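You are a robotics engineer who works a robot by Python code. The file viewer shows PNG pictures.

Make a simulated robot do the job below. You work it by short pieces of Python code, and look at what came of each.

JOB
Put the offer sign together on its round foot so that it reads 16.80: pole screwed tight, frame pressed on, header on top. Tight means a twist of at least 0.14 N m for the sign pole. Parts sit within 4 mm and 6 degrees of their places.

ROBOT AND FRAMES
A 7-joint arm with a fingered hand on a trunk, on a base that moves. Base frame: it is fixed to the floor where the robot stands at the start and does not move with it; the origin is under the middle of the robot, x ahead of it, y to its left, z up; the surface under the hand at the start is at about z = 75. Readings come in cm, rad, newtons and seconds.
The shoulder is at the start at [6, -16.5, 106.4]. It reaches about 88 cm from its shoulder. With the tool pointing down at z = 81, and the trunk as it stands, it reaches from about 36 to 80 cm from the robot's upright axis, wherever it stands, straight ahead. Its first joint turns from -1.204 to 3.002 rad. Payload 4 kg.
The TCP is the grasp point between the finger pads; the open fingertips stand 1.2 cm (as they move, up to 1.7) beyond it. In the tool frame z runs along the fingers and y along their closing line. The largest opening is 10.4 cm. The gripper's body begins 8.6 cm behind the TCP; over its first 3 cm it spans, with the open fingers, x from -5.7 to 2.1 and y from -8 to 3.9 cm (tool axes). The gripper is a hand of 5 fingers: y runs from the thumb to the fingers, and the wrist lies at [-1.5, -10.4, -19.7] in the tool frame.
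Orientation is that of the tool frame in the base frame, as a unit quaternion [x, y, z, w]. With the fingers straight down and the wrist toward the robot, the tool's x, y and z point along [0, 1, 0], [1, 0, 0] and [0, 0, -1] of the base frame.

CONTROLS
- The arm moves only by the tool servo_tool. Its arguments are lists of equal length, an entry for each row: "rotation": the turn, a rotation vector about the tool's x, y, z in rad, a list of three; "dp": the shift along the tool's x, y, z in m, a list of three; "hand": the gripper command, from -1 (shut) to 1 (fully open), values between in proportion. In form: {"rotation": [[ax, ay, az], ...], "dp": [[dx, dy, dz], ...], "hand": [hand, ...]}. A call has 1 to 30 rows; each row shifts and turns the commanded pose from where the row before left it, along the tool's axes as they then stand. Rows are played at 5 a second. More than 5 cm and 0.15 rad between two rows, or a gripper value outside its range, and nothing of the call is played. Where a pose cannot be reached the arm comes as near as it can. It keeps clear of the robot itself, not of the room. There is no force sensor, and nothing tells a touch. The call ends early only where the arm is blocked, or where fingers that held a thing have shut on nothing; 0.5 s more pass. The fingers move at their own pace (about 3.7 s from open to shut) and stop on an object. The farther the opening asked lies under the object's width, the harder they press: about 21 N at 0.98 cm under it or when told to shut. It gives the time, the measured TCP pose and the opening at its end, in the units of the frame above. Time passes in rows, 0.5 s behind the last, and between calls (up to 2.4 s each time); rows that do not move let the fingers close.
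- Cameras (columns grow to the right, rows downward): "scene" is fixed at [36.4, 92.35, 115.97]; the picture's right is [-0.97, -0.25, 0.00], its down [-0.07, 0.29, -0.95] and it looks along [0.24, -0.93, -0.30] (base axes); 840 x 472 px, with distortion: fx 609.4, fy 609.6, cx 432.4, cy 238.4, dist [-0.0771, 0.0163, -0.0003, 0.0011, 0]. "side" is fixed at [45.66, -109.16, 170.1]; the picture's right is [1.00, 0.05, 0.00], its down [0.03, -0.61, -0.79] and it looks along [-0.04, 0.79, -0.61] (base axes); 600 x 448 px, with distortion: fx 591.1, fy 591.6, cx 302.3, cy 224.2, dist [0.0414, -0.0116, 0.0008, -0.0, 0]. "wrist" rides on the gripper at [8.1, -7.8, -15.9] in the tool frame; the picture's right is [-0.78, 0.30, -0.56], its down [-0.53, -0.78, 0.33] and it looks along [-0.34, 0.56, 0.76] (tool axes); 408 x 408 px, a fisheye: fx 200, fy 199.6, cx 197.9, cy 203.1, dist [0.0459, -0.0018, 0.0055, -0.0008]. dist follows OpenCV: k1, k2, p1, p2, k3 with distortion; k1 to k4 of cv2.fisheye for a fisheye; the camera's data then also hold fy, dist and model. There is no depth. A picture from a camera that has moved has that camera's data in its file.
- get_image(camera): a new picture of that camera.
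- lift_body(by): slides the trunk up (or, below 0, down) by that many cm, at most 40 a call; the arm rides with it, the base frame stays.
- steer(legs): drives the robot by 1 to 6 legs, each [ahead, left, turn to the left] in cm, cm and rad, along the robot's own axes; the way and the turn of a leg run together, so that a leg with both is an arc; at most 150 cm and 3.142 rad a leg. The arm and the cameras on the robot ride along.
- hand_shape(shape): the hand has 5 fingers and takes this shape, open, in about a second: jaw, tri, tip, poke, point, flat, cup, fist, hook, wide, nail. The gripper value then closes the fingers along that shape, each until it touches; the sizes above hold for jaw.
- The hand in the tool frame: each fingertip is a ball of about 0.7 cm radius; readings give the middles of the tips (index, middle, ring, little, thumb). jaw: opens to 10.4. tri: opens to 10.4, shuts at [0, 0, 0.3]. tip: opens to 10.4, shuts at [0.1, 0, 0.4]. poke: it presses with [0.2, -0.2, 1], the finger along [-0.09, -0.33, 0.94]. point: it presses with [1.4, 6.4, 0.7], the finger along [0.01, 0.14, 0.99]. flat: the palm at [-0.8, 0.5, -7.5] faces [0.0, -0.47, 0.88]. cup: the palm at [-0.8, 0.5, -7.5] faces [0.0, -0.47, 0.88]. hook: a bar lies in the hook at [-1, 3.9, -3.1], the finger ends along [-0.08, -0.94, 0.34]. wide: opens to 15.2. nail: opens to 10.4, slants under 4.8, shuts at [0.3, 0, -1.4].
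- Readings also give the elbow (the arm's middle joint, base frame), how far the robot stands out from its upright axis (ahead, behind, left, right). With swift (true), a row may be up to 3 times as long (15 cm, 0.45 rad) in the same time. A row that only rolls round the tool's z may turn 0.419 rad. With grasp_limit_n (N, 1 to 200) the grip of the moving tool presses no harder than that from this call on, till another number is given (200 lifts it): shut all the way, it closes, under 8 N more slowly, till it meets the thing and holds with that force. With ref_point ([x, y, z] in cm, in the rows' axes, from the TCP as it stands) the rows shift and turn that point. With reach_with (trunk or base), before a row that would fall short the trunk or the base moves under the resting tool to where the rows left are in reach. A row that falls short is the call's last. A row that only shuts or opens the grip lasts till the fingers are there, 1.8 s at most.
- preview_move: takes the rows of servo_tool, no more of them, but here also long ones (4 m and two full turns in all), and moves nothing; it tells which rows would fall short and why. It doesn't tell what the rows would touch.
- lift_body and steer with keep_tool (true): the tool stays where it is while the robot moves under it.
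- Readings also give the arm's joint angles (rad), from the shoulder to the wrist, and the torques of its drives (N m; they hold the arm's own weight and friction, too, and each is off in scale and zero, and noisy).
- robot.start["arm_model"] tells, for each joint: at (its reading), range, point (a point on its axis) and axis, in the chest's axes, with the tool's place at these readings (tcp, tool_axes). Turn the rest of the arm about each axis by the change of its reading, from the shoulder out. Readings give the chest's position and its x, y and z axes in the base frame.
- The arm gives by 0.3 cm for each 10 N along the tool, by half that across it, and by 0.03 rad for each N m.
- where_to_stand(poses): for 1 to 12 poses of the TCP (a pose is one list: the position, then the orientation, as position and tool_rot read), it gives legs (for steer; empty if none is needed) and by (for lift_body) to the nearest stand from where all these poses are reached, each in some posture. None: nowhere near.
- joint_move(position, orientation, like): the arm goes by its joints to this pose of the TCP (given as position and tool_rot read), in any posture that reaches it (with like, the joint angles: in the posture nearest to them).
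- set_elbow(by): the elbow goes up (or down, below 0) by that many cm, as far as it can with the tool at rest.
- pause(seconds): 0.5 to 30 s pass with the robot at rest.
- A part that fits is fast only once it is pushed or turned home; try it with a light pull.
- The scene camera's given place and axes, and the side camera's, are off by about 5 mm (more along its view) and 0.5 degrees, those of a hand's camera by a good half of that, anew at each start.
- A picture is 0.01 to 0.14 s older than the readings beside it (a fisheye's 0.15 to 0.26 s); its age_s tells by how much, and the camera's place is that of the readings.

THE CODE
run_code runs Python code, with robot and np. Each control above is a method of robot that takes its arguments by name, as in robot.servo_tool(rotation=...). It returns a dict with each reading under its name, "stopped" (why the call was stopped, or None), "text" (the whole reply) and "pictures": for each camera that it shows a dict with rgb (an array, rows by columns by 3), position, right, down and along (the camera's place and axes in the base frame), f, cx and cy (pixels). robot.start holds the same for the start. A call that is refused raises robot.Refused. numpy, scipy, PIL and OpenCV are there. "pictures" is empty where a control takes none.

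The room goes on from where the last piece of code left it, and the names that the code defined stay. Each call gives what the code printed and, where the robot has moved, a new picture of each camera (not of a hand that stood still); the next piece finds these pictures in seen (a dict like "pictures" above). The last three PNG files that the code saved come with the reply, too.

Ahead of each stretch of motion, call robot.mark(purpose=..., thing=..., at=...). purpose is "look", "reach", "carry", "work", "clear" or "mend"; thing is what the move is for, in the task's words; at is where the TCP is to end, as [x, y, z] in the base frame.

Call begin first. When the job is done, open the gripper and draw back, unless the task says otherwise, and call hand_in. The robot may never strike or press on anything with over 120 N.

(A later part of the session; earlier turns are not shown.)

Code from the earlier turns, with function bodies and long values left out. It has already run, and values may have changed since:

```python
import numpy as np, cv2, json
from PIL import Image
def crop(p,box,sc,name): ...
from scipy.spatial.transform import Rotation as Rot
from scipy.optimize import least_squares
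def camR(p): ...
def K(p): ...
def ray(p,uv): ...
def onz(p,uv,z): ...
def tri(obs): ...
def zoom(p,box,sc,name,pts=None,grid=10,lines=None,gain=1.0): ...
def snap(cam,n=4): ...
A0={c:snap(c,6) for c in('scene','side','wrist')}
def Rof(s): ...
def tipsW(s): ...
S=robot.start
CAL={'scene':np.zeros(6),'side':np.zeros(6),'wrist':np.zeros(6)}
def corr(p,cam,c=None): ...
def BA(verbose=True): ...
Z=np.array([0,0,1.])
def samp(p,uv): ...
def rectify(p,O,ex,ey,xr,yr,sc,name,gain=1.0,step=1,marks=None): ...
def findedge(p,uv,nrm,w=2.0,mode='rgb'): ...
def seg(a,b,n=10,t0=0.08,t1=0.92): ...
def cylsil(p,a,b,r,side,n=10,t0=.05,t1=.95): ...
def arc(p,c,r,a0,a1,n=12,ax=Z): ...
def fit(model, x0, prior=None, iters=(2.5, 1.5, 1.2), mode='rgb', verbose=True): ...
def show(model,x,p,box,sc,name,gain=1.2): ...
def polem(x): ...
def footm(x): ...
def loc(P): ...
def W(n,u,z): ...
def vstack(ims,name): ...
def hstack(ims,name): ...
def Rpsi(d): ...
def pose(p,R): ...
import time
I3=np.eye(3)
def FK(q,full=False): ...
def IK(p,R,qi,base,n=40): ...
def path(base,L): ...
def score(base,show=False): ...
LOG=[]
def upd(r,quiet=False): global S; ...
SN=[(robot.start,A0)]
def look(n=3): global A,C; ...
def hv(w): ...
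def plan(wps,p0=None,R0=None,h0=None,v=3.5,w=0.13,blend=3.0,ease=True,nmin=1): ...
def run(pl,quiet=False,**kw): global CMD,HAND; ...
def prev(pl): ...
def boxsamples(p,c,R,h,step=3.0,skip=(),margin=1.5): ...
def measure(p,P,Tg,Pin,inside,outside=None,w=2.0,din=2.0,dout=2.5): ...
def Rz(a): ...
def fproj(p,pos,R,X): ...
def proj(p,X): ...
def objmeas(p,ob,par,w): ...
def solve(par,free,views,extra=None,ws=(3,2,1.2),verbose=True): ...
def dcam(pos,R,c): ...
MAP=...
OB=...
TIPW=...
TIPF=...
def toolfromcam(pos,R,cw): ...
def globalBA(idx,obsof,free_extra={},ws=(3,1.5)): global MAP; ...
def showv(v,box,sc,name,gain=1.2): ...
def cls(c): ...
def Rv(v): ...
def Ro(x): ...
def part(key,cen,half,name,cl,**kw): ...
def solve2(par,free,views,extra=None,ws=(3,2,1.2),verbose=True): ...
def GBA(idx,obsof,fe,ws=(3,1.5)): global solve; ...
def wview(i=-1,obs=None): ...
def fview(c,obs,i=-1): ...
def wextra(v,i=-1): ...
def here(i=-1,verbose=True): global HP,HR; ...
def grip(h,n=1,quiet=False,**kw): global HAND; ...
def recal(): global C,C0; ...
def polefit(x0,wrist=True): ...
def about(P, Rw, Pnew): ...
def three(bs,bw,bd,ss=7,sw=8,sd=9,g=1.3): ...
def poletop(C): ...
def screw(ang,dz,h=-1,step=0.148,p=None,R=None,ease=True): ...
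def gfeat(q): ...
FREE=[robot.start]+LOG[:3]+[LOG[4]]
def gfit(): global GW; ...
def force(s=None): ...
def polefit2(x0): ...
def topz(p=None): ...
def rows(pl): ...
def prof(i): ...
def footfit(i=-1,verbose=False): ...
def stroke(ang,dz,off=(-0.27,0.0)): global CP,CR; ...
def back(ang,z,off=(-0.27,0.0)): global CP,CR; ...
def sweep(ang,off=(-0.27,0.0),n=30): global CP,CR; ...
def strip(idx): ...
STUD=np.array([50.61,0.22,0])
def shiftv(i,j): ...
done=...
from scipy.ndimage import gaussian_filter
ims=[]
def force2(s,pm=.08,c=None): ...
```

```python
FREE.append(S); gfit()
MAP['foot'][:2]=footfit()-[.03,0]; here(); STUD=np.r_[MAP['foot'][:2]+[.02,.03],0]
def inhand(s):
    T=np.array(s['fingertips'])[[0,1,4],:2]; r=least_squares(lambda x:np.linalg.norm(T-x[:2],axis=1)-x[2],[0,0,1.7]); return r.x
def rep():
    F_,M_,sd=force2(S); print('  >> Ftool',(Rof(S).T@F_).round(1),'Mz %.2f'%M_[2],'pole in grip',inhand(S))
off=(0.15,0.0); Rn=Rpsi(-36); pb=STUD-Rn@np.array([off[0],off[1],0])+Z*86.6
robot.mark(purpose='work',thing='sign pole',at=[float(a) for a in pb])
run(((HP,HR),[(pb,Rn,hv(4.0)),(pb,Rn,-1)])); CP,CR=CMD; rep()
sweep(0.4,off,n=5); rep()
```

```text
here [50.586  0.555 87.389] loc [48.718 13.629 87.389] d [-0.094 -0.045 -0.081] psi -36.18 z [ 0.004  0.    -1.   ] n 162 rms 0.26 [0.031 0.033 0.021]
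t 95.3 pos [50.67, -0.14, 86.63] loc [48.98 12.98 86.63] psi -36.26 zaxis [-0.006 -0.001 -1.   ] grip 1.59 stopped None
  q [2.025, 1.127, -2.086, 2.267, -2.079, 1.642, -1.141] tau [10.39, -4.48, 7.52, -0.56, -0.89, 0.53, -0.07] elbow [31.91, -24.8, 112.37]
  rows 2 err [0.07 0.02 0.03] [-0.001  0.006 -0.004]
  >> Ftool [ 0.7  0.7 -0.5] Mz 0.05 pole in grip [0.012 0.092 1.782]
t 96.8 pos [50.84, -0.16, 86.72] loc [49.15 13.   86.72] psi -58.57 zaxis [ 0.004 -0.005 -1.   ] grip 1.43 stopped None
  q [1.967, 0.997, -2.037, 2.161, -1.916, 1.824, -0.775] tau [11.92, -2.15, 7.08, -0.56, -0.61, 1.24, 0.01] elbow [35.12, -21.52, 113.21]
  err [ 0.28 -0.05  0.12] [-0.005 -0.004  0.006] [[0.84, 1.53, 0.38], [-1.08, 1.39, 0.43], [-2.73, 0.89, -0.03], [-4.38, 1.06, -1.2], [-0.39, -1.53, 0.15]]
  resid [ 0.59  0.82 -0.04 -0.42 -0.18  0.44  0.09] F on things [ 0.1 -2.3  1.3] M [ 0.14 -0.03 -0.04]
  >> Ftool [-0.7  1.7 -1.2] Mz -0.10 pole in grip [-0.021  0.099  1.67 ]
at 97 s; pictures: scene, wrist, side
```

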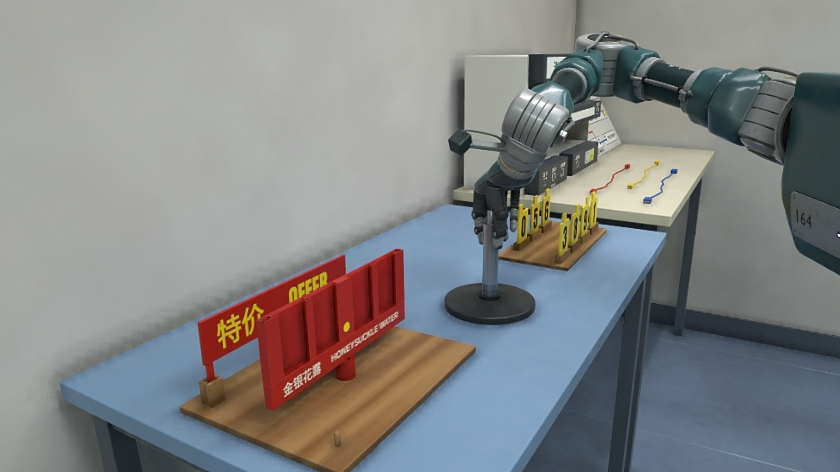

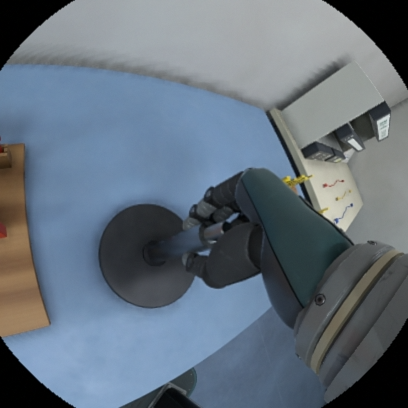

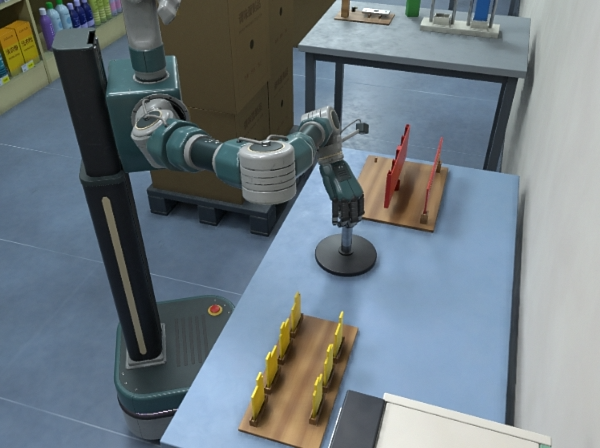

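```python
print(LOG[-2]['fingertips'])
sweep(0.35,off,n=4); rep(); look(); print(footfit())
```

```text
[[0.69, 1.74, 0.53], [-1.25, 1.35, 0.27], [-2.73, 0.89, -0.03], [-4.38, 1.06, -1.2], [-0.03, -1.69, 0.34]]
t 98.1 pos [50.47, -0.13, 86.56] loc [48.78 12.94 86.56] psi -78.64 zaxis [-0.006 -0.005 -1.   ] grip 1.34 stopped None
  q [1.99, 0.892, -2.089, 2.03, -1.703, 1.881, -0.476] tau [14.19, -3.88, 8.84, -2.28, -1.32, 0.44, 0.29] elbow [36.77, -19.29, 114.58]
  err [-0.07 -0.07 -0.04] [-0.005  0.006  0.006] [[0.55, 1.7, 0.39], [-1.12, 1.09, 0.3], [-2.73, 0.89, -0.03], [-4.38, 1.06, -1.2], [-0.3, -1.45, 0.17]]
  resid [ 1.71 -1.06  1.74 -1.87 -1.06 -0.48  0.34] F on things [6.  2.9 2.1] M [-0.16  0.16 -0.29]
  >> Ftool [ 5.7 -1.2 -2.3] Mz -0.20 pole in grip [0.185 0.109 1.633]
[50.713 -0.085]
at 98 s; pictures: scene, wrist, side
```

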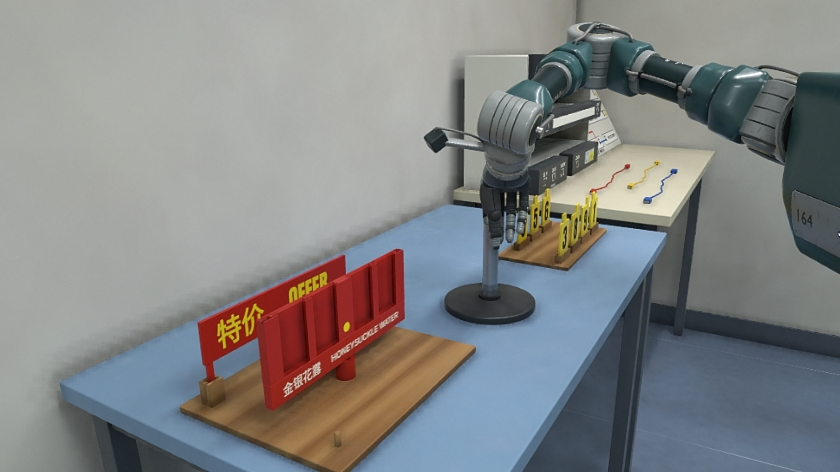

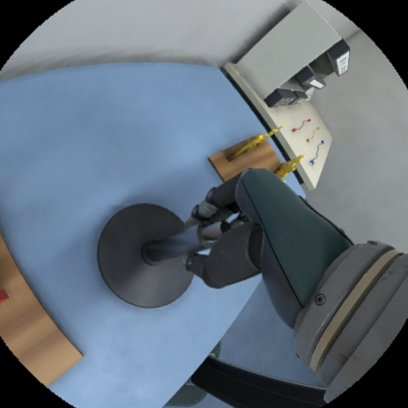

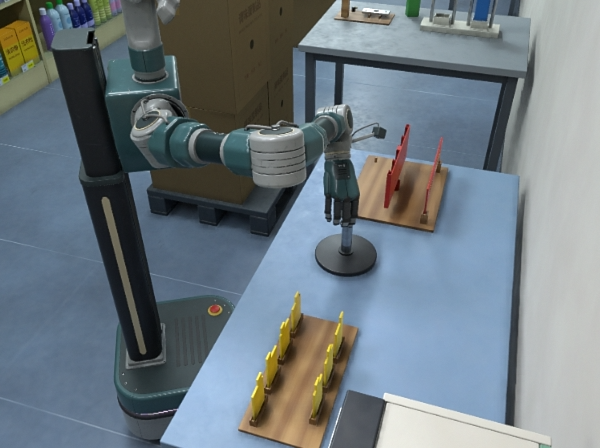

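```python
n=4; sp=np.array([.5,1,1,.5]); sp=sp/sp.sum()
r=upd(robot.servo_tool(rotation=[[0,0,float(.3*a)] for a in sp],dp=[[float(.001*a),0,0] for a in sp],hand=[-1]*n,ref_point=[0.15,0,0]))
CR=CR@Rz(.3); print(Rot.from_matrix(Rof(r)@CR.T).as_rotvec().round(4),r['fingertips']); force(); rep(); look(); print(footfit()); here()
```

```text
t 99.4 pos [50.65, 0.38, 86.77] loc [48.83 13.48 86.77] psi -95.85 zaxis [-0.006  0.004 -1.   ] grip 1.31 stopped None
  q [2.002, 0.829, -2.124, 1.906, -1.518, 1.895, -0.255] tau [14.33, -0.09, 5.07, -3.58, -2.0, 2.51, 0.48] elbow [37.4, -17.39, 115.58]
[0.004 0.006 0.005] [[0.42, 1.25, 0.36], [-1.12, 0.75, 0.13], [-2.73, 0.89, -0.03], [-4.38, 1.06, -1.2], [0.6, -1.56, 0.34]]
  resid [ 1.06  2.67 -1.98 -2.95 -1.88  1.48  0.53] F on things [ 6.4 -9.7  0.6] M [-0.04  0.05 -0.22]
  >> Ftool [ 7.2  9.2 -0.7] Mz -0.23 pole in grip [ 0.035 -0.185  1.486]
[51.977  0.215]
here [50.507  0.384 86.759] loc [48.687 13.443 86.759] d [-0.143  0.004 -0.011] psi -96.02 z [-0.007  0.005 -1.   ] n 88 rms 0.33 [0.043 0.053 0.033]
at 100 s; pictures: scene, wrist, side
```

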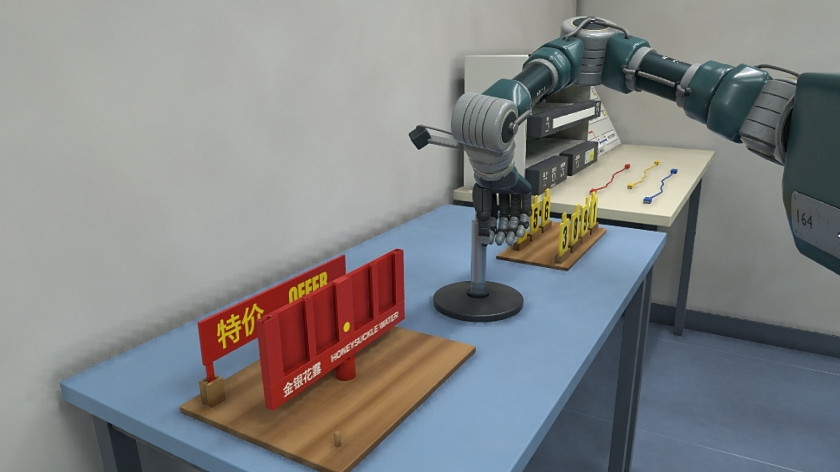

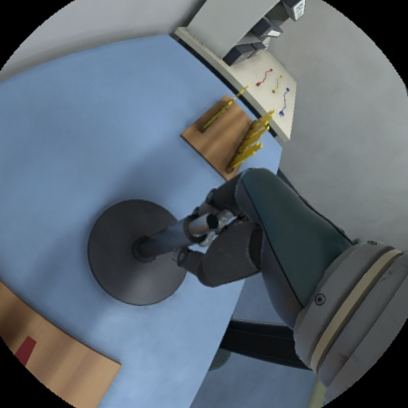

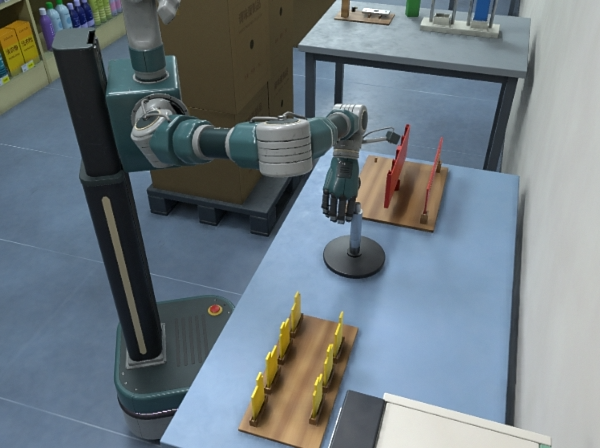

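```python
zoom(C['scene'],(425,180,540,330),7,'a.png',gain=1.3)
robot.mark(purpose='clear',thing='sign pole',at=[50.5,0.2,96])
grip(hv(5.5),1); force(); FREE.append(S); look()
MAP['foot'][:2]=onz(C['side'],(354,255),76.4)[:2]
vs=[fview(c,[OB['foot']]) for c in('scene','side')]; q=solve(MAP,dict(foot=[9,9,0,0]),vs,None,(6,4,2.5,1.2),True); MAP['foot']=q['foot']; here()
zoom(C['scene'],(425,180,540,330),7,'b.png',gain=1.3); zoom(C['wrist'],(85,180,245,315),7,'c.png',gain=1.3)
```

```text
t 100.8 pos [50.74, 0.0, 86.71] loc [49.01 13.13 86.71] psi -96.19 zaxis [-0.002  0.002 -1.   ] grip 5.3 stopped None
  q [2.004, 0.831, -2.124, 1.904, -1.522, 1.899, -0.251] tau [13.25, -3.04, 6.94, -0.58, -0.23, 0.99, -0.08] elbow [37.56, -17.21, 115.39]
  tips [[0.67, 3.49, 0.41], [-1.15, 3.43, 0.41], [-2.81, 3.56, -0.06], [-4.2, 3.74, -1.2], [-0.01, -3.44, 0.23]]
  resid [ 0.03 -0.27 -0.11  0.04 -0.16 -0.03  0.  ] F on things [ 0.4  0.2 -0.4] M [-0.11 -0.06  0.06]
scene foot:50 0.12/0.18
side foot:34 0.05/0.19
foot [52.7108, -0.6132, 7.4225, 1.1549] sd [0.027, 0.036, 0.0, 0.0]
here [50.652  0.026 86.612] loc [48.92  13.135 86.612] d [-0.088  0.026 -0.098] psi -96.36 z [-0.003 -0.    -1.   ] n 125 rms 0.29 [0.038 0.033 0.025]
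at 101 s; pictures: scene, wrist, side, a.png, b.png, c.png
```

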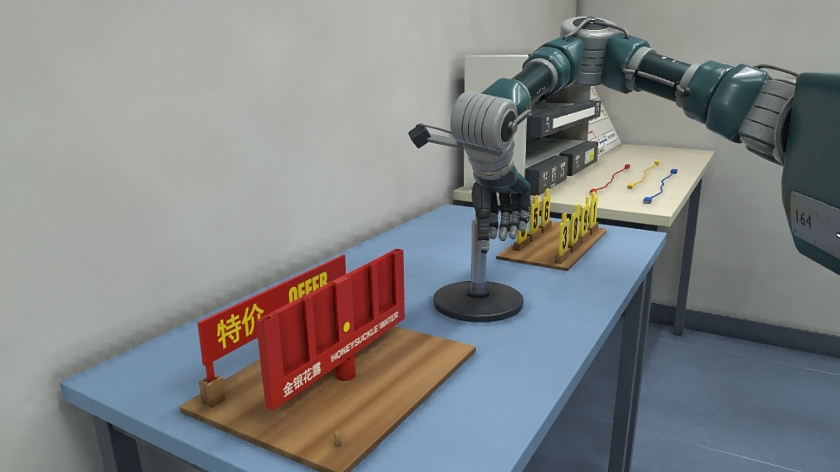

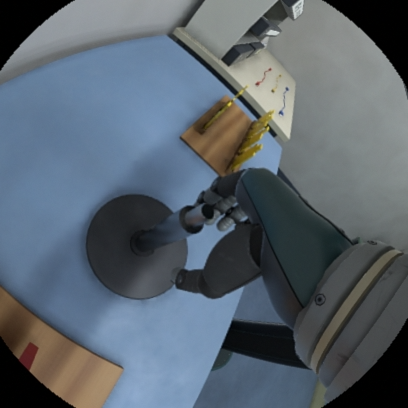

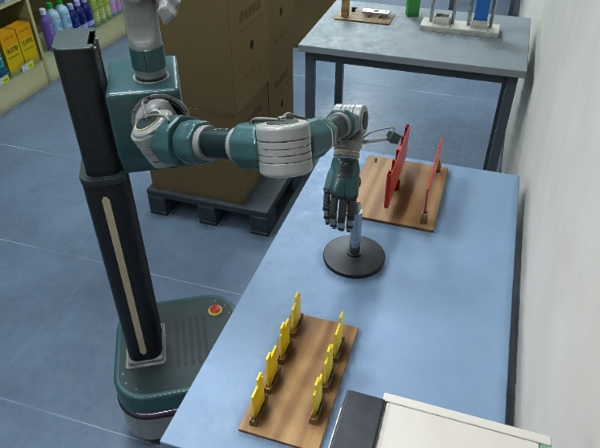

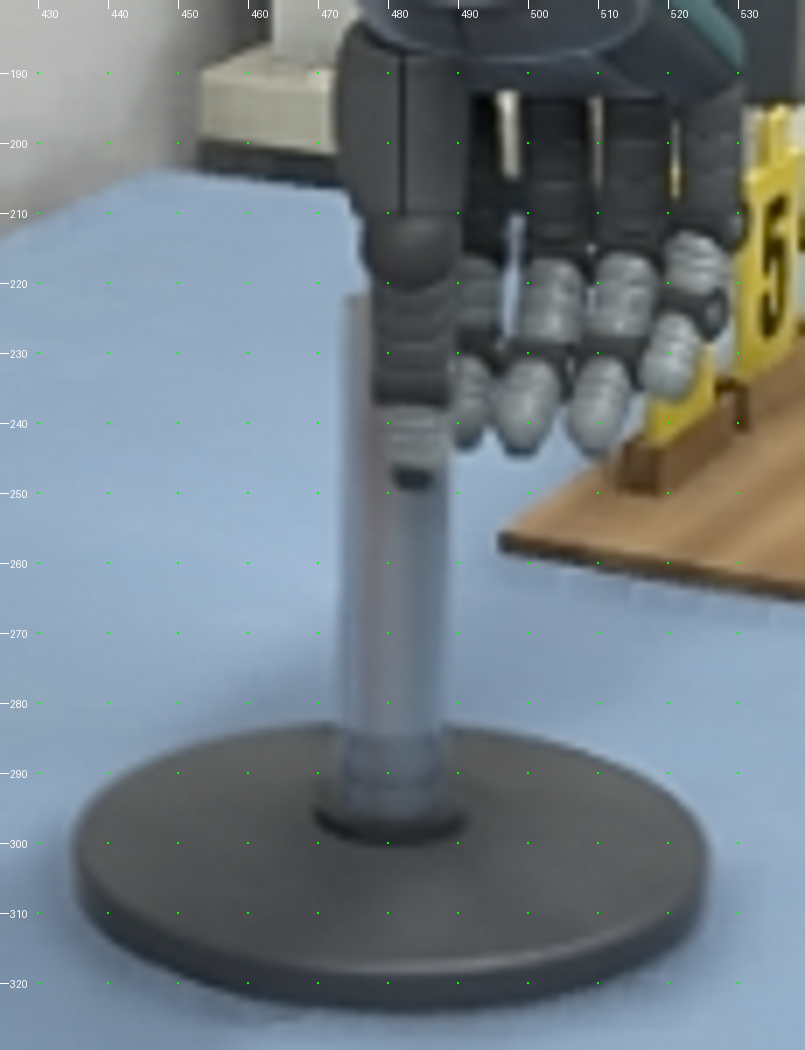

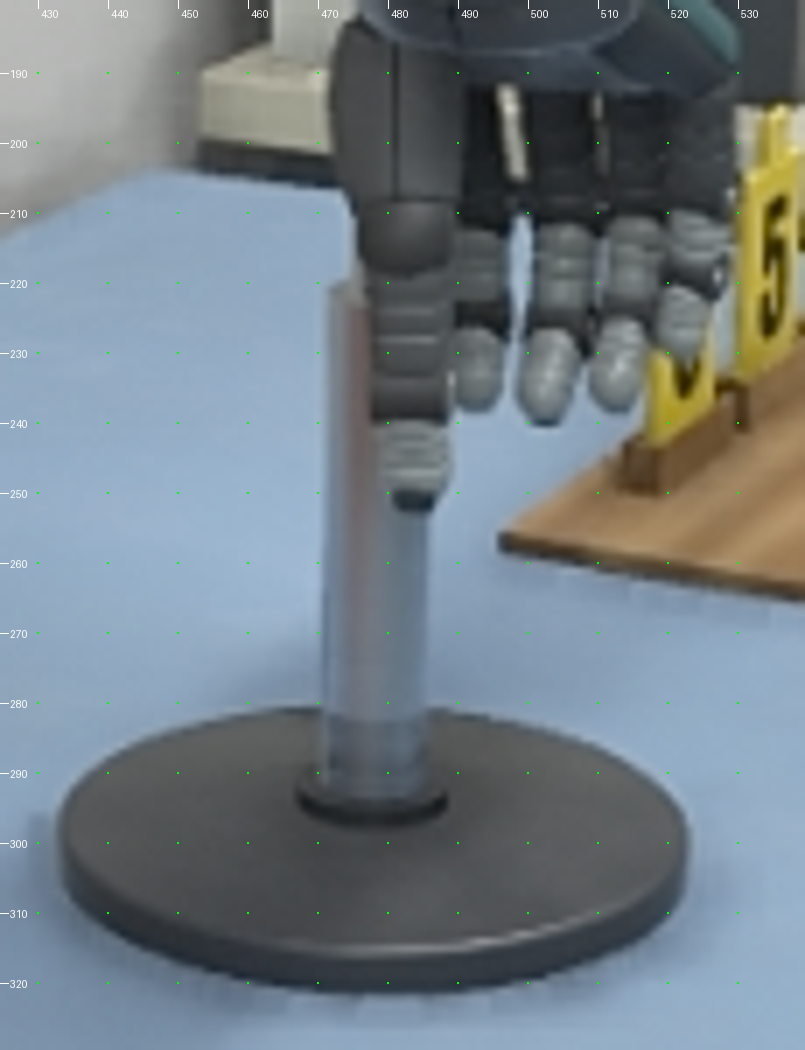

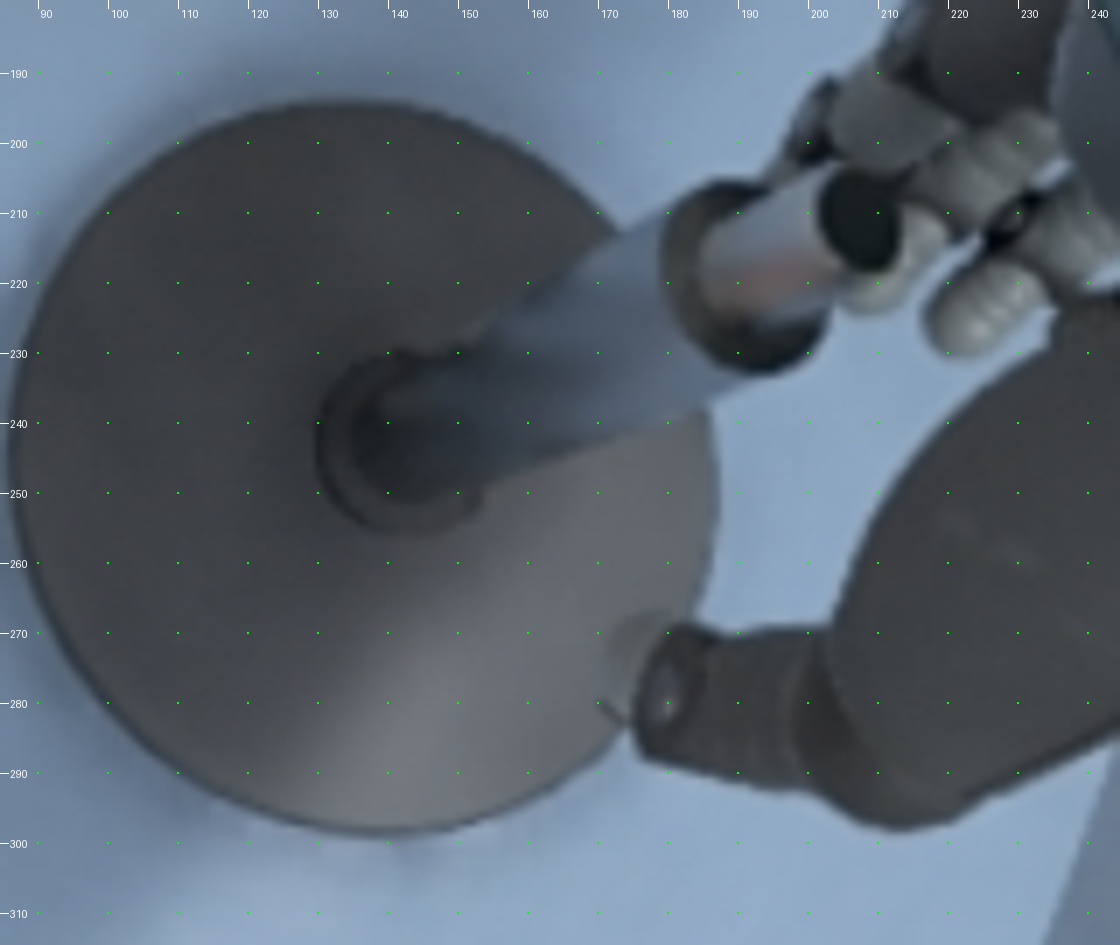

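```python
gfit(); FOOT=MAP['foot'].copy(); MAP['foot'][:2]=[50.73,0.33]
print(len(SN),[(i,round(np.degrees(np.arctan2(Rof(s_)[1,1],Rof(s_)[0,1])))) for i,(s_,a_) in enumerate(SN)])
def here(i=-1,verbose=True):
    global HP,HR
    v=wview(i); q=solve(dict(MAP,v=np.zeros(6)),dict(v=None),[v],wextra(v,i),(8,4,2,1.2),False)
    HP,HR=toolfromcam(*v['cam'](q),CAL['wrist']); C['wrist']=v['pp']; MAP['v']=q['v']
    if verbose: print('here',HP,'loc',loc(HP),'d',HP-SN[i][0]['position'],'psi %.2f'%np.degrees(np.arctan2(HR[1,1],HR[0,1])),'z',HR[:,2].round(4),'n',len(v['r']),'rms %.2f'%v['r'].std(),q['_sd'][:3])
    return v
for i in(6,8,9,11,15): v=here(i); print(i,SN[i][1]['wrist']['age_s'],MAP['v'])
showv(here(9),(0,0,408,408),3,'a.png'); showv(here(6),(0,0,408,408),3,'b.png')
```

```text
24 [(0, 0), (1, 14), (2, 5), (3, 5), (4, 25), (5, 25), (6, -129), (7, -129), (8, 73), (9, 28), (10, 144), (11, 28), (12, 70), (13, 28), (14, 70), (15, 28), (16, 69), (17, 27), (18, -4), (19, -36), (20, -36), (21, -79), (22, -96), (23, -96)]
here [50.972  0.277 88.537] loc [49.164 13.46  88.537] d [-0.048 -0.033 -0.103] psi -129.17 z [-0.029  0.009 -1.   ] n 99 rms 0.60 [0.053 0.048 0.043]
6 0.233 [ 0.033 -0.055  0.079 -0.001 -0.001  0.002]
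here [50.449  0.46  87.908] loc [48.611 13.501 87.908] d [-0.031  0.07  -0.062] psi 73.21 z [ 0.028  0.    -1.   ] n 75 rms 0.35 [0.044 0.042 0.035]
8 0.24 [-0.047 -0.122 -0.038 -0.001  0.001 -0.   ]
here [50.587  0.555 87.733] loc [48.72  13.629 87.733] d [-0.093 -0.005 -0.057] psi 28.24 z [ 0.005  0.    -1.   ] n 102 rms 0.50 [0.04  0.04  0.033]
9 0.241 [-0.057  0.038  0.077  0.001 -0.001  0.001]
here [50.458  0.595 87.753] loc [48.585 13.635 87.753] d [-0.162 -0.035 -0.067] psi 28.05 z [ 0.006  0.002 -1.   ] n 90 rms 0.48 [0.04  0.042 0.034]
11 0.24 [ 0.005  0.046 -0.044  0.001 -0.001  0.002]
here [50.56   0.535 87.532] loc [48.699 13.602 87.532] d [-0.05  -0.065 -0.078] psi 27.67 z [ 0.002  0.001 -1.   ] n 276 rms 0.38 [0.035 0.034 0.022]
15 0.238 [-0.04   0.034  0.065  0.002 -0.001  0.003]
here [50.587  0.555 87.733] loc [48.72  13.629 87.733] d [-0.093 -0.005 -0.057] psi 28.24 z [ 0.005  0.    -1.   ] n 102 rms 0.50 [0.04  0.04  0.033]
here [50.972  0.277 88.537] loc [49.164 13.46  88.537] d [-0.048 -0.033 -0.103] psi -129.17 z [-0.029  0.009 -1.   ] n 99 rms 0.60 [0.053 0.048 0.043]
at 101 s; pictures: a.png, b.png
```

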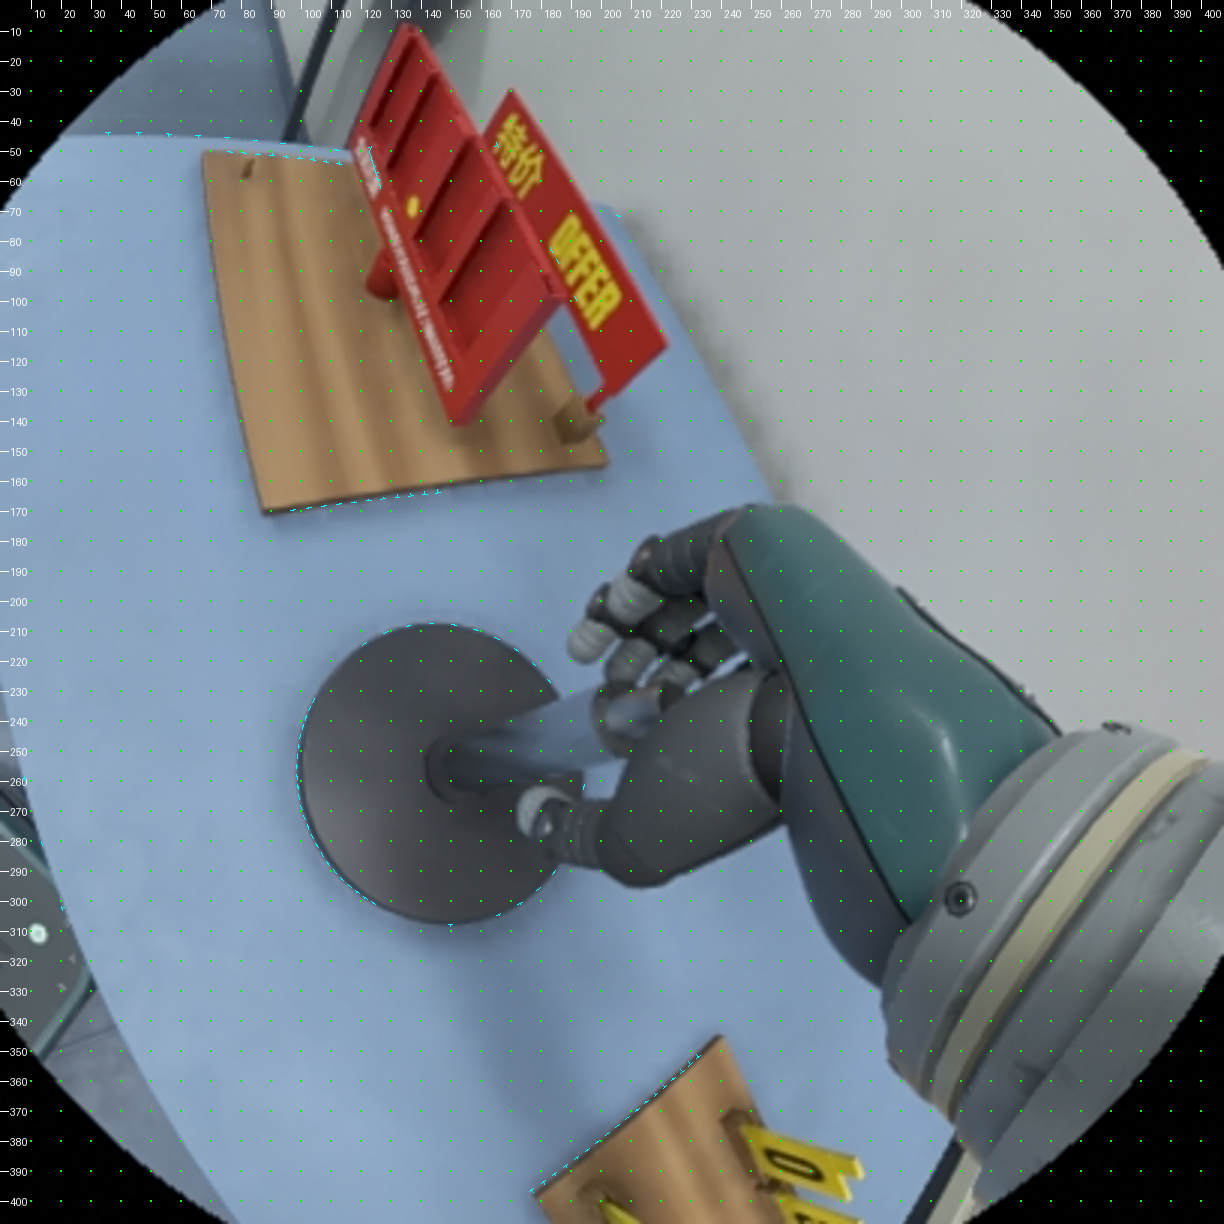

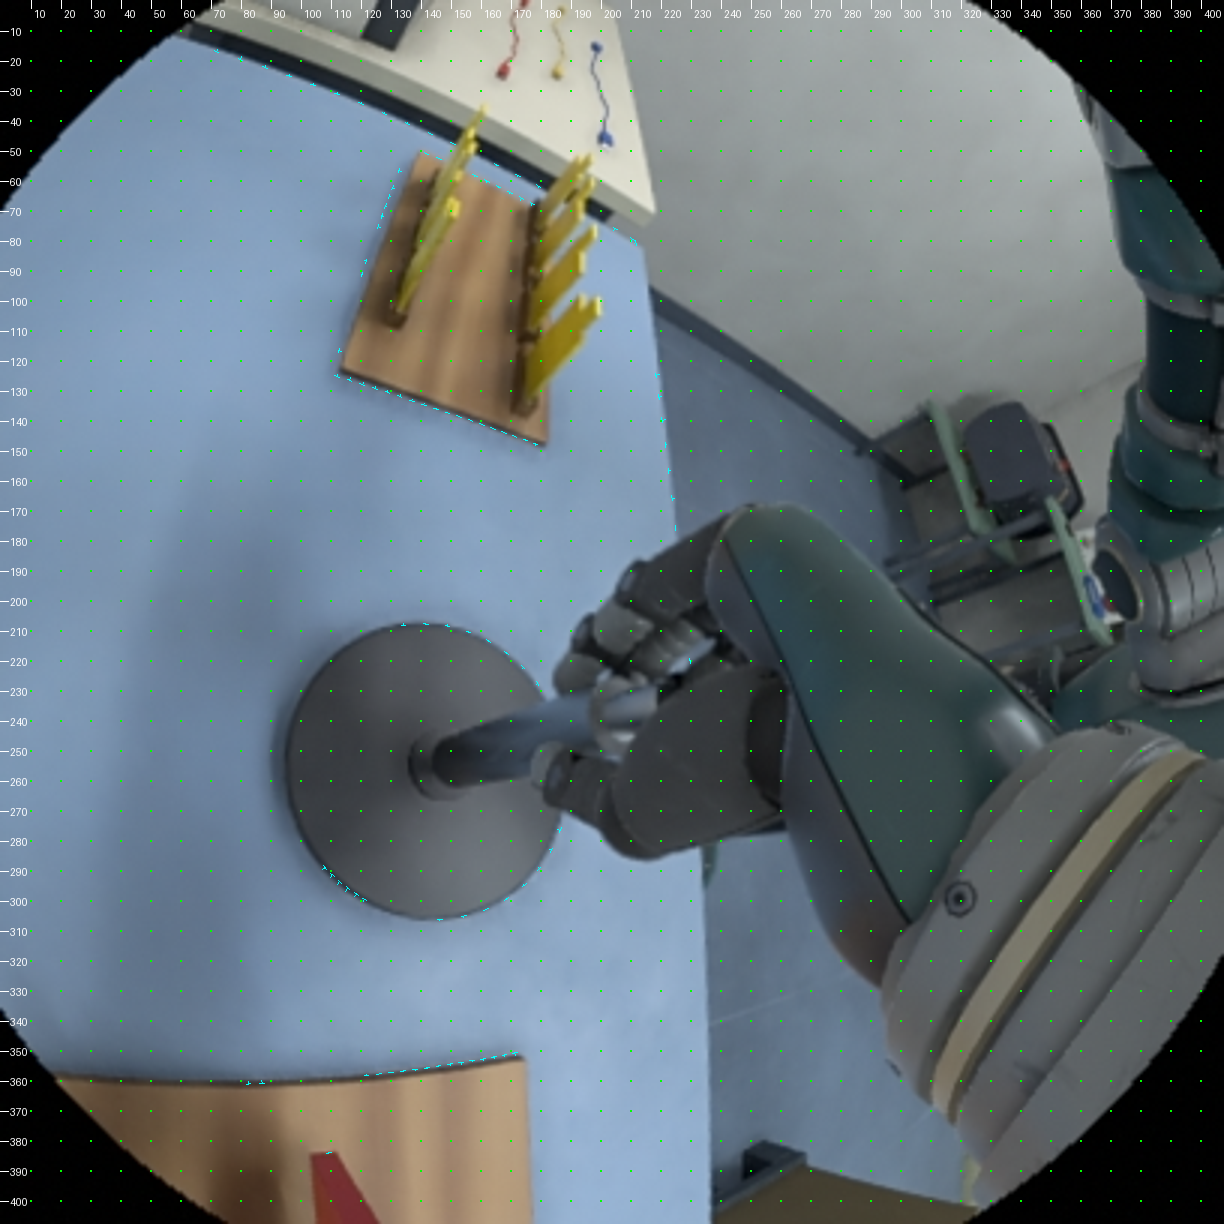

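```python
def globalBA(spec,fixed,fe,ws=(3,1.5),verbose=True):
    """spec: {view index:(looseness,objects)}; fixed: list of (snapshot index, objects)"""
    global MAP
    par=dict(MAP); free=dict(zt=None,zb=None,yaw=None,b1=None,b2=None,tb=[.5,.5,0,1]); free.update(fe)
    for c in CAL: par['c'+c]=CAL[c]; free['c'+c]=None
    fc={c:(lambda q,c=c,R=camR(A0[c]):dcam(A0[c]['position'],R,q['c'+c])) for c in('scene','side')}
    views=[dict(name=c+str(i),p=SN[i][1][c],cam=fc[c],obs=ob) for i,ob in fixed for c in fc]; cams={}
    for i,(lo,ob) in spec.items():
        par.setdefault('v%d'%i,np.zeros(6)); free['v%d'%i]=None; p=SN[i][1]['wrist']
        cams[i]=(lambda q,i=i,p=p,R=camR(p):dcam(p['position'],R,q['cwrist']+q['v%d'%i])); views.append(dict(name='w%d'%i,p=p,cam=cams[i],obs=ob))
    RS={i:Rof(SN[i][0]) for i in spec}
    def extra(q):
        r=[q['c'+c]/((0.6 if c=='wrist' else 1)*np.array([.35,.35,.7,.006,.006,.006])) for c in CAL]+[np.r_[(q['zt'][0]-75)/.15,(q['b1'][2:]-[12,15.5])/.05,(q['b2'][2:]-[7.5,15])/.05]]; TP={}
        for i,(lo,ob) in spec.items():
            r.append(q['v%d'%i]/np.array([.09,.09,.09,.002,.002,.002])/lo); TP[i]=toolfromcam(*cams[i](q),q['cwrist'])
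            r.append((TP[i][0]-SN[i][0]['position'])/.09/lo); r.append(cv2.Rodrigues(TP[i][1]@RS[i].T)[0][:,0]/.002/lo)
        for i,k,uv in TIPW:
            P=TP[i][0]+TP[i][1]@SN[i][0]['fingertips'][k]; r.append((fproj(A0['wrist'],*cams[i](q),P[None])[0]-uv)/1.0)
        for i,c,k,uv in TIPF:
            P=TP[i][0]+TP[i][1]@SN[i][0]['fingertips'][k] if spec[i][0]==1 else tipsW(SN[i][0])[k]; r.append((fproj(A0[c],*fc[c](q),P[None])[0]-uv)/1.4)
        return np.concatenate(r)
    q=solve(par,free,views,extra,ws,verbose)
    for c in CAL: CAL[c]=q['c'+c]
    MAP=q
    for i in spec:
        p_,R_=toolfromcam(*cams[i](q),q['cwrist']); print('tool',i,p_,p_-SN[i][0]['position'],Rot.from_matrix(R_@RS[i].T).as_rotvec())
    return views
MPs=np.array([Rof(s_).T@(a_['wrist']['position']-np.array(s_['position'])) for s_,a_ in SN]); print(MPs.mean(0),MPs.std(0)); MP=MPs.mean(0)
RR=Rot.from_matrix([camR(a_['wrist'])@Rof(s_) for s_,a_ in SN]); MR=RR.mean().as_matrix(); print((RR*RR.mean().inv()).as_rotvec().std(0))
def footob(key):
    d=dict(name=key,f=lambda q:('cyl',np.r_[q[key][:2],q['zt'][0]+q['foot'][3]/2],I3,np.array([q['foot'][2],q['foot'][2],q['foot'][3]/2])),out=['blue']); d['in']=['dark']; return d
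MAP.update(f0=np.array([50.73,.33]),f20=np.array([50.67,-.06]),sock=np.array([0.,0.,1.2,2.6])); MAP['foot']=FOOT.copy()
def sockf(q):
    R=Ro(q['fr']); s=q['sock']; return 'cyl',q['fr'][:3]+R@np.array([s[0],s[1],-q['frd'][2]-s[3]/2]),R,np.array([s[2],s[2],s[3]/2])
OB['sock']=dict(name='sock',f=sockf,skip=[(2,1)],step=2); OB['sock']['in']=['red']
base=[OB[k] for k in('b1','b2','tb','fr','hd','sock')]; f0=footob('f0')
SPEC={0:(1,base+[f0]),1:(2,base+[f0]),2:(3,base+[f0]),3:(1,base+[f0]),4:(4,base+[f0]),5:(2,base+[f0]),20:(1,base+[footob('f20')]),23:(1,base+[OB['foot']])}
FIX=[(0,base+[f0]),(23,base+[OB['foot']])]
FE=dict(fr=[9,9,9,.01,.01,.03],frd=None,hd=[9,9,9,.01,.03,.03],hdd=[.1,9,9],foot=None,f0=None,f20=None,sock=None)
t=time.time(); V=globalBA(SPEC,FIX,FE,ws=(3,2,1.2)); print(time.time()-t); recal()
print(loc(MAP['fr'][:3]),loc(MAP['hd'][:3]),loc(np.r_[MAP['b1'][:2],0]),loc(np.r_[MAP['b2'][:2],0]),loc(np.r_[MAP['foot'][:2],0]))
showv(V[2],(320,335,375,390),16,'a.png',1.4)
Rf=Ro(MAP['fr']); rectify(C['scene'],MAP['fr'][:3]-Rf[:,0]*MAP['frd'][0],-Rf[:,1],Rf[:,2],(-15,15),(-14,1.5),46,'c.png',gain=1.3);
```

```text
[  8.097  -7.833 -15.966] [0.093 0.09  0.067]
[0.001 0.002 0.001]
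scene0 b1:103 0.05/0.22 b2:42 0.10/0.31 tb:58 -0.34/0.46 fr:106 -0.02/0.20 hd:70 -0.02/0.18 sock:14 -0.05/0.11 f0:52 0.12/0.25
side0 b1:56 -0.09/0.22 b2:62 0.11/0.43 tb:61 0.14/0.18 fr:50 0.10/0.29 hd:37 0.04/0.46 sock:1 0.14/0.00 f0:32 0.09/0.19
scene23 b1:103 0.05/0.22 b2:42 0.12/0.31 tb:53 -0.38/0.45 fr:101 -0.02/0.20 hd:70 -0.03/0.16 sock:19 -0.10/0.16 foot:50 0.18/0.22
side23 b1:40 -0.09/0.23 b2:60 0.10/0.37 tb:54 0.11/0.19 fr:50 0.08/0.32 hd:38 0.05/0.46 sock:1 0.14/0.00 foot:33 0.06/0.15
w0 b1:63 -0.04/0.14 b2:38 -0.06/0.15 tb:49 0.04/0.20 fr:67 0.09/0.34 hd:53 -0.00/0.35 sock:6 0.20/0.19 f0:37 -0.06/0.20
w1 b1:35 -0.00/0.23 b2:20 0.04/0.17 tb:45 -0.14/0.27 fr:27 -0.08/0.38 hd:14 0.22/0.26 sock:7 0.08/0.11 f0:36 0.11/0.12
w2 b1:77 -0.03/0.09 b2:9 -0.05/0.09 tb:41 0.03/0.33 fr:22 0.24/0.38 f0:40 0.16/0.13
w3 b1:84 0.01/0.14 b2:2 -0.12/0.02 tb:41 0.05/0.32 fr:10 0.06/0.19 hd:8 0.06/0.10 f0:33 0.14/0.13
w4 b1:78 -0.01/0.18 b2:29 0.05/0.13 tb:24 0.47/0.23 fr:73 -0.02/0.22 hd:71 0.16/0.15 sock:10 0.05/0.10 f0:44 -0.10/0.14
w5 b1:76 -0.01/0.12 b2:27 0.08/0.23 tb:21 0.44/0.26 fr:66 -0.12/0.34 hd:52 0.10/0.15 sock:10 0.18/0.08 f0:40 -0.07/0.14
w20 b1:40 0.12/0.40 b2:4 0.05/0.10 tb:21 0.10/0.13 fr:25 -0.01/0.12 hd:32 -0.09/0.12 f20:41 -0.06/0.13
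w23 b1:11 0.01/0.23 b2:36 0.03/0.21 tb:31 0.13/0.22 fr:11 -0.01/0.11 foot:26 -0.12/0.16
zt [75.1996] sd [0.059]
zb [76.0061] sd [0.057]
yaw [-0.2616] sd [0.001]
b1 [65.5938, 28.0739, 11.9805, 15.4906] sd [0.046, 0.054, 0.019, 0.019]
b2 [42.18, -36.2246, 7.4645, 14.9263] sd [0.078, 0.083, 0.017, 0.029]
tb [58.8989, -6.4708, 28.4381, 54.0438] sd [0.056, 0.073, 0.0, 0.08]
fr [64.671, 28.3092, 89.1571, -0.0003, 0.0029, 0.0008] sd [0.044, 0.054, 0.053, 0.001, 0.002, 0.002]
frd [0.5545, 13.4911, 10.4185] sd [0.011, 0.021, 0.031]
hd [74.1092, 25.7843, 86.7037, -0.0012, -0.0234, 0.0002] sd [0.052, 0.061, 0.057, 0.001, 0.007, 0.002]
hdd [0.2027, 13.4385, 5.3777] sd [0.022, 0.025, 0.051]
foot [52.7942, -0.6331, 7.4297, 1.1548] sd [0.049, 0.054, 0.014, 0.027]
f0 [50.8109, 0.2903] sd [0.045, 0.052]
f20 [50.7813, -0.0844] sd [0.051, 0.056]
sock [-0.0031, 0.0098, 1.2414, 2.6594] sd [0.04, 0.034, 0.031, 0.037]
cscene [-0.2863, 0.2996, 0.6492, -0.0006, 0.0019, -0.0045] sd [0.101, 0.062, 0.111, 0.001, 0.001, 0.001]
cside [0.0185, 0.1232, -0.3288, 0.0027, 0.0026, 0.0011] sd [0.194, 0.173, 0.209, 0.001, 0.001, 0.001]
cwrist [0.2378, -0.0874, 0.0784, -0.0011, -0.0008, 0.0027] sd [0.039, 0.038, 0.062, 0.001, 0.001, 0.001]
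v0 [0.0776, 0.0429, -0.0449, -0.0005, 0.0017, 0.0003] sd [0.049, 0.048, 0.043, 0.001, 0.001, 0.001]
v1 [0.0347, 0.1348, 0.1932, 0.0015, -0.0007, -0.0008] sd [0.098, 0.088, 0.07, 0.002, 0.002, 0.001]
v2 [-0.1397, 0.0085, 0.0751, -0.0013, 0.0011, -0.0] sd [0.103, 0.081, 0.072, 0.002, 0.002, 0.001]
v3 [-0.0688, 0.02, 0.0121, -0.0001, 0.0005, -0.0005] sd [0.052, 0.047, 0.045, 0.001, 0.001, 0.001]
v4 [0.2143, -0.1287, -0.1152, 0.0004, 0.0021, 0.0016] sd [0.068, 0.068, 0.049, 0.001, 0.002, 0.001]
v5 [0.0303, 0.0616, -0.0239, 0.0008, 0.0023, 0.0007] sd [0.062, 0.063, 0.048, 0.001, 0.002, 0.001]
v20 [-0.0485, 0.0068, -0.0156, 0.0013, -0.0013, 0.0002] sd [0.044, 0.045, 0.039, 0.001, 0.001, 0.001]
v23 [0.0832, -0.0299, -0.0168, 0.0, -0.0019, -0.001] sd [0.051, 0.052, 0.043, 0.001, 0.001, 0.001]
tool 0 [ 50.603  12.425 107.945] [-0.047  0.055  0.095] [-0.002 -0.001  0.001]
tool 1 [ 46.014  39.212 107.714] [ 0.084 -0.088 -0.086] [-0.002 -0.     0.   ]
tool 2 [60.267 42.458 92.823] [ 0.197 -0.022 -0.127] [-0.001  0.003 -0.   ]
tool 3 [59.813 42.159 86.273] [-0.057  0.079 -0.017] [0.001 0.001 0.002]
tool 4 [50.971  0.288 90.137] [ 0.211 -0.082  0.297] [0.001 0.001 0.001]
tool 5 [50.612  0.63  89.126] [ 0.032 -0.12   0.066] [0.    0.002 0.001]
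tool 20 [50.692  0.542 87.43 ] [ 0.012 -0.058 -0.04 ] [ 0.001 -0.001  0.   ]
tool 23 [50.746 -0.002 86.661] [ 0.006 -0.002 -0.049] [-0.001  0.001 -0.002]
14.950452327728271
here [50.745 -0.003 86.662] loc [49.016 13.13  86.662] d [ 0.005 -0.003 -0.048] psi -96.29 z [-0.003  0.001 -1.   ] n 119 rms 0.22 [0.037 0.032 0.025]
[55.14  44.083 89.157] [64.911 44.087 86.704] [56.093 44.094  0.   ] [ 50.118 -24.073   0.   ] [51.159 13.053  0.   ]
at 101 s; pictures: a.png, c.png
```

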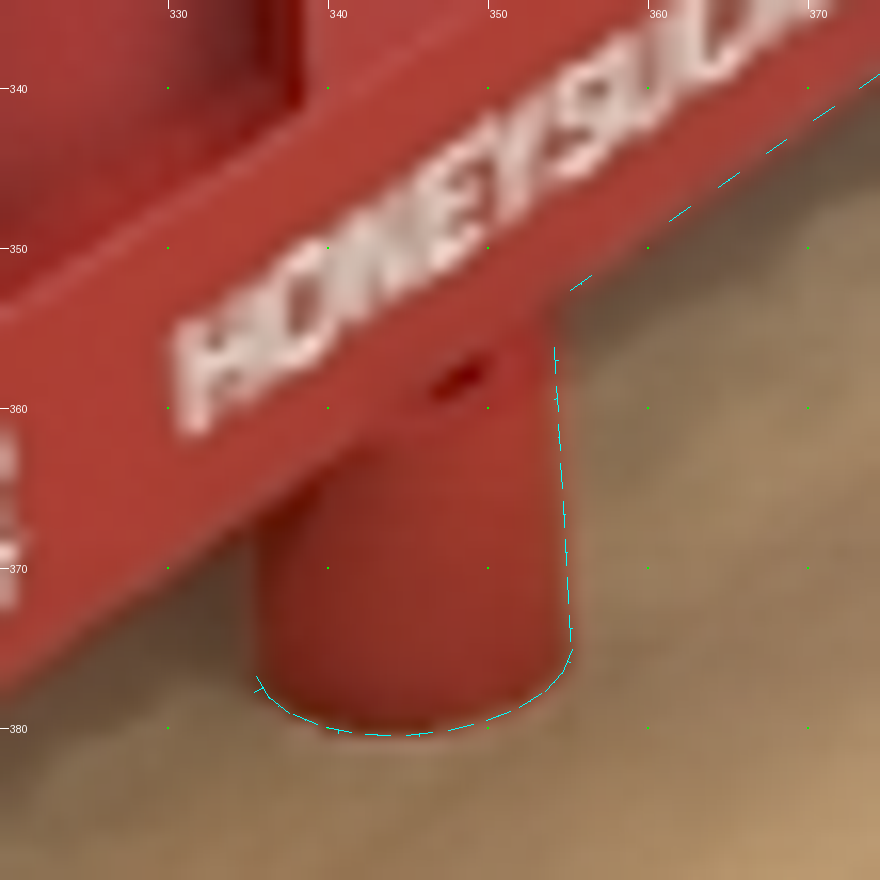

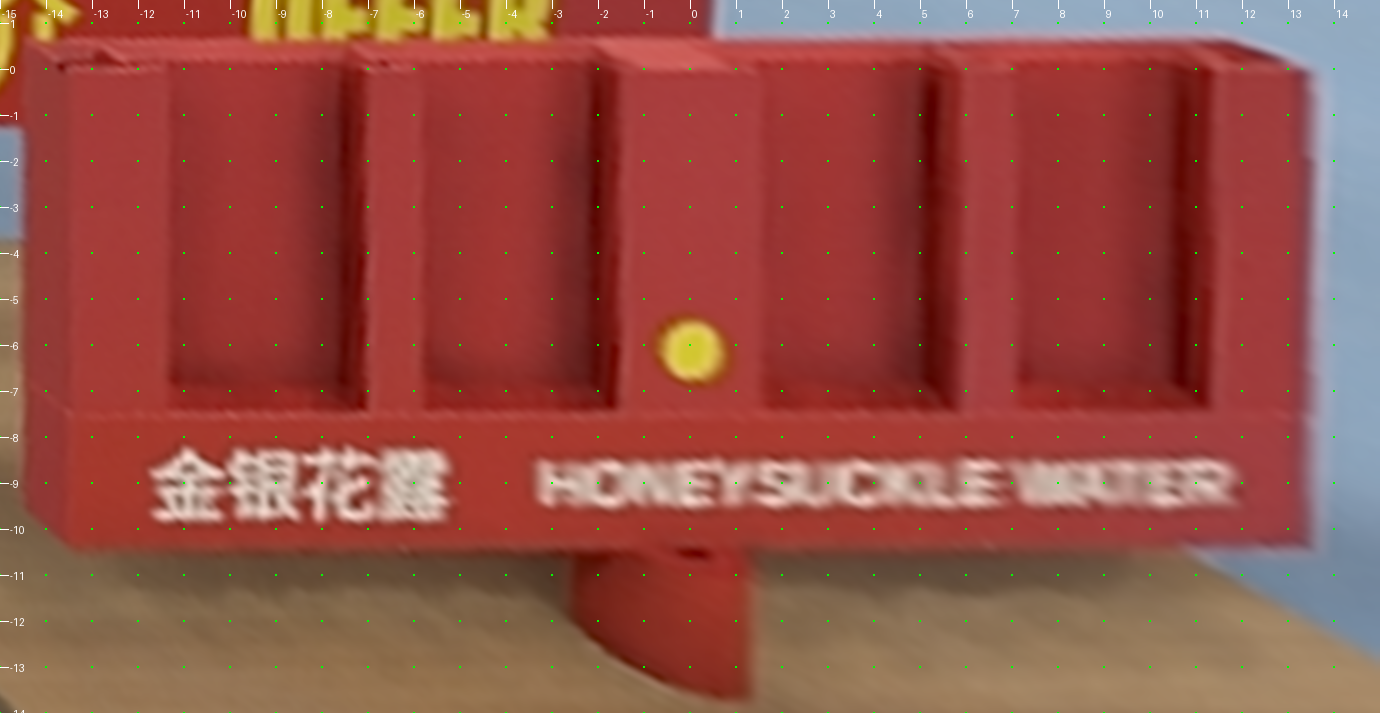

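```python
RS_=Rpsi(-15); FR0=MAP['fr'].copy()
pg=FR0[:3]-RS_@np.array([-0.1,0,0])-Z*2.2
robot.mark(purpose='reach',thing='frame',at=[float(a) for a in pg])
p0,R0=HP.copy(),HR.copy()
upd(robot.hand_shape(shape='tri')); HAND=1.0; print(S['fingertips'])
def still(pl,n=1): return pl[0],pl[1]+[pl[1][-1]]*n
pl=still(plan([(np.r_[p0[:2]+[-.3,0],97],R0,hv(6)),(np.r_[pg[:2],96],RS_,hv(3.6)),(pg,RS_,hv(3.6))],p0,R0,v=3,blend=3)); prev(pl)
run(pl); look(); here(); FREE.append(S); print(S['fingertips'])
three((290,200,410,340),(130,160,270,310),(350,100,450,210),8,7,9)
```

```text
t 101.7 pos [50.72, 0.01, 86.71] loc [48.99 13.14 86.71] psi -96.19 zaxis [-0.002  0.002 -1.   ] grip 9.76 stopped None
  q [2.004, 0.831, -2.124, 1.904, -1.522, 1.899, -0.251] tau [13.36, -3.09, 7.1, -0.74, -0.23, 1.01, -0.06] elbow [37.56, -17.21, 115.39]
[[0.89, 5.88, 0.31], [-0.88, 5.96, 0.46], [-2.48, -0.73, -5.29], [-3.66, -0.89, -5.63], [0.03, -5.85, 0.2]]
every row is in reach
fingertips at the last pose, as now bent (base frame): [[70.6, 27.8, 86.6], [70.1, 26.1, 86.5], [63.3, 26.2, 92.3], [62.8, 25.1, 92.7], [58.8, 30.0, 86.7]]
t 106.3 pos [64.66, 28.4, 86.89] loc [55.11 44.17 86.89] psi -14.70 zaxis [-0.002 -0.004 -1.   ] grip 3.62 stopped None
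  q [1.916, 0.257, -2.086, 1.412, -1.834, 1.265, -1.417] tau [18.26, -0.15, 6.95, -2.62, -0.79, 0.33, -0.03] elbow [42.34, 1.24, 116.61]
  rows 21 err [-0.04 -0.01 -0.07] [-0.004  0.002  0.005]
here [64.584 28.476 86.961] loc [55.013 44.221 86.961] d [-0.076  0.076  0.071] psi -14.63 z [-0.004 -0.005 -1.   ] n 271 rms 0.24 [0.027 0.025 0.016]
[[0.96, 2.61, 0.36], [-0.81, 2.56, 0.4], [-2.49, -0.72, -5.48], [-3.58, -0.75, -6.2], [0.07, -2.56, 0.28]]
at 106 s; pictures: scene, wrist, side, a.png, b.png, c.png
```

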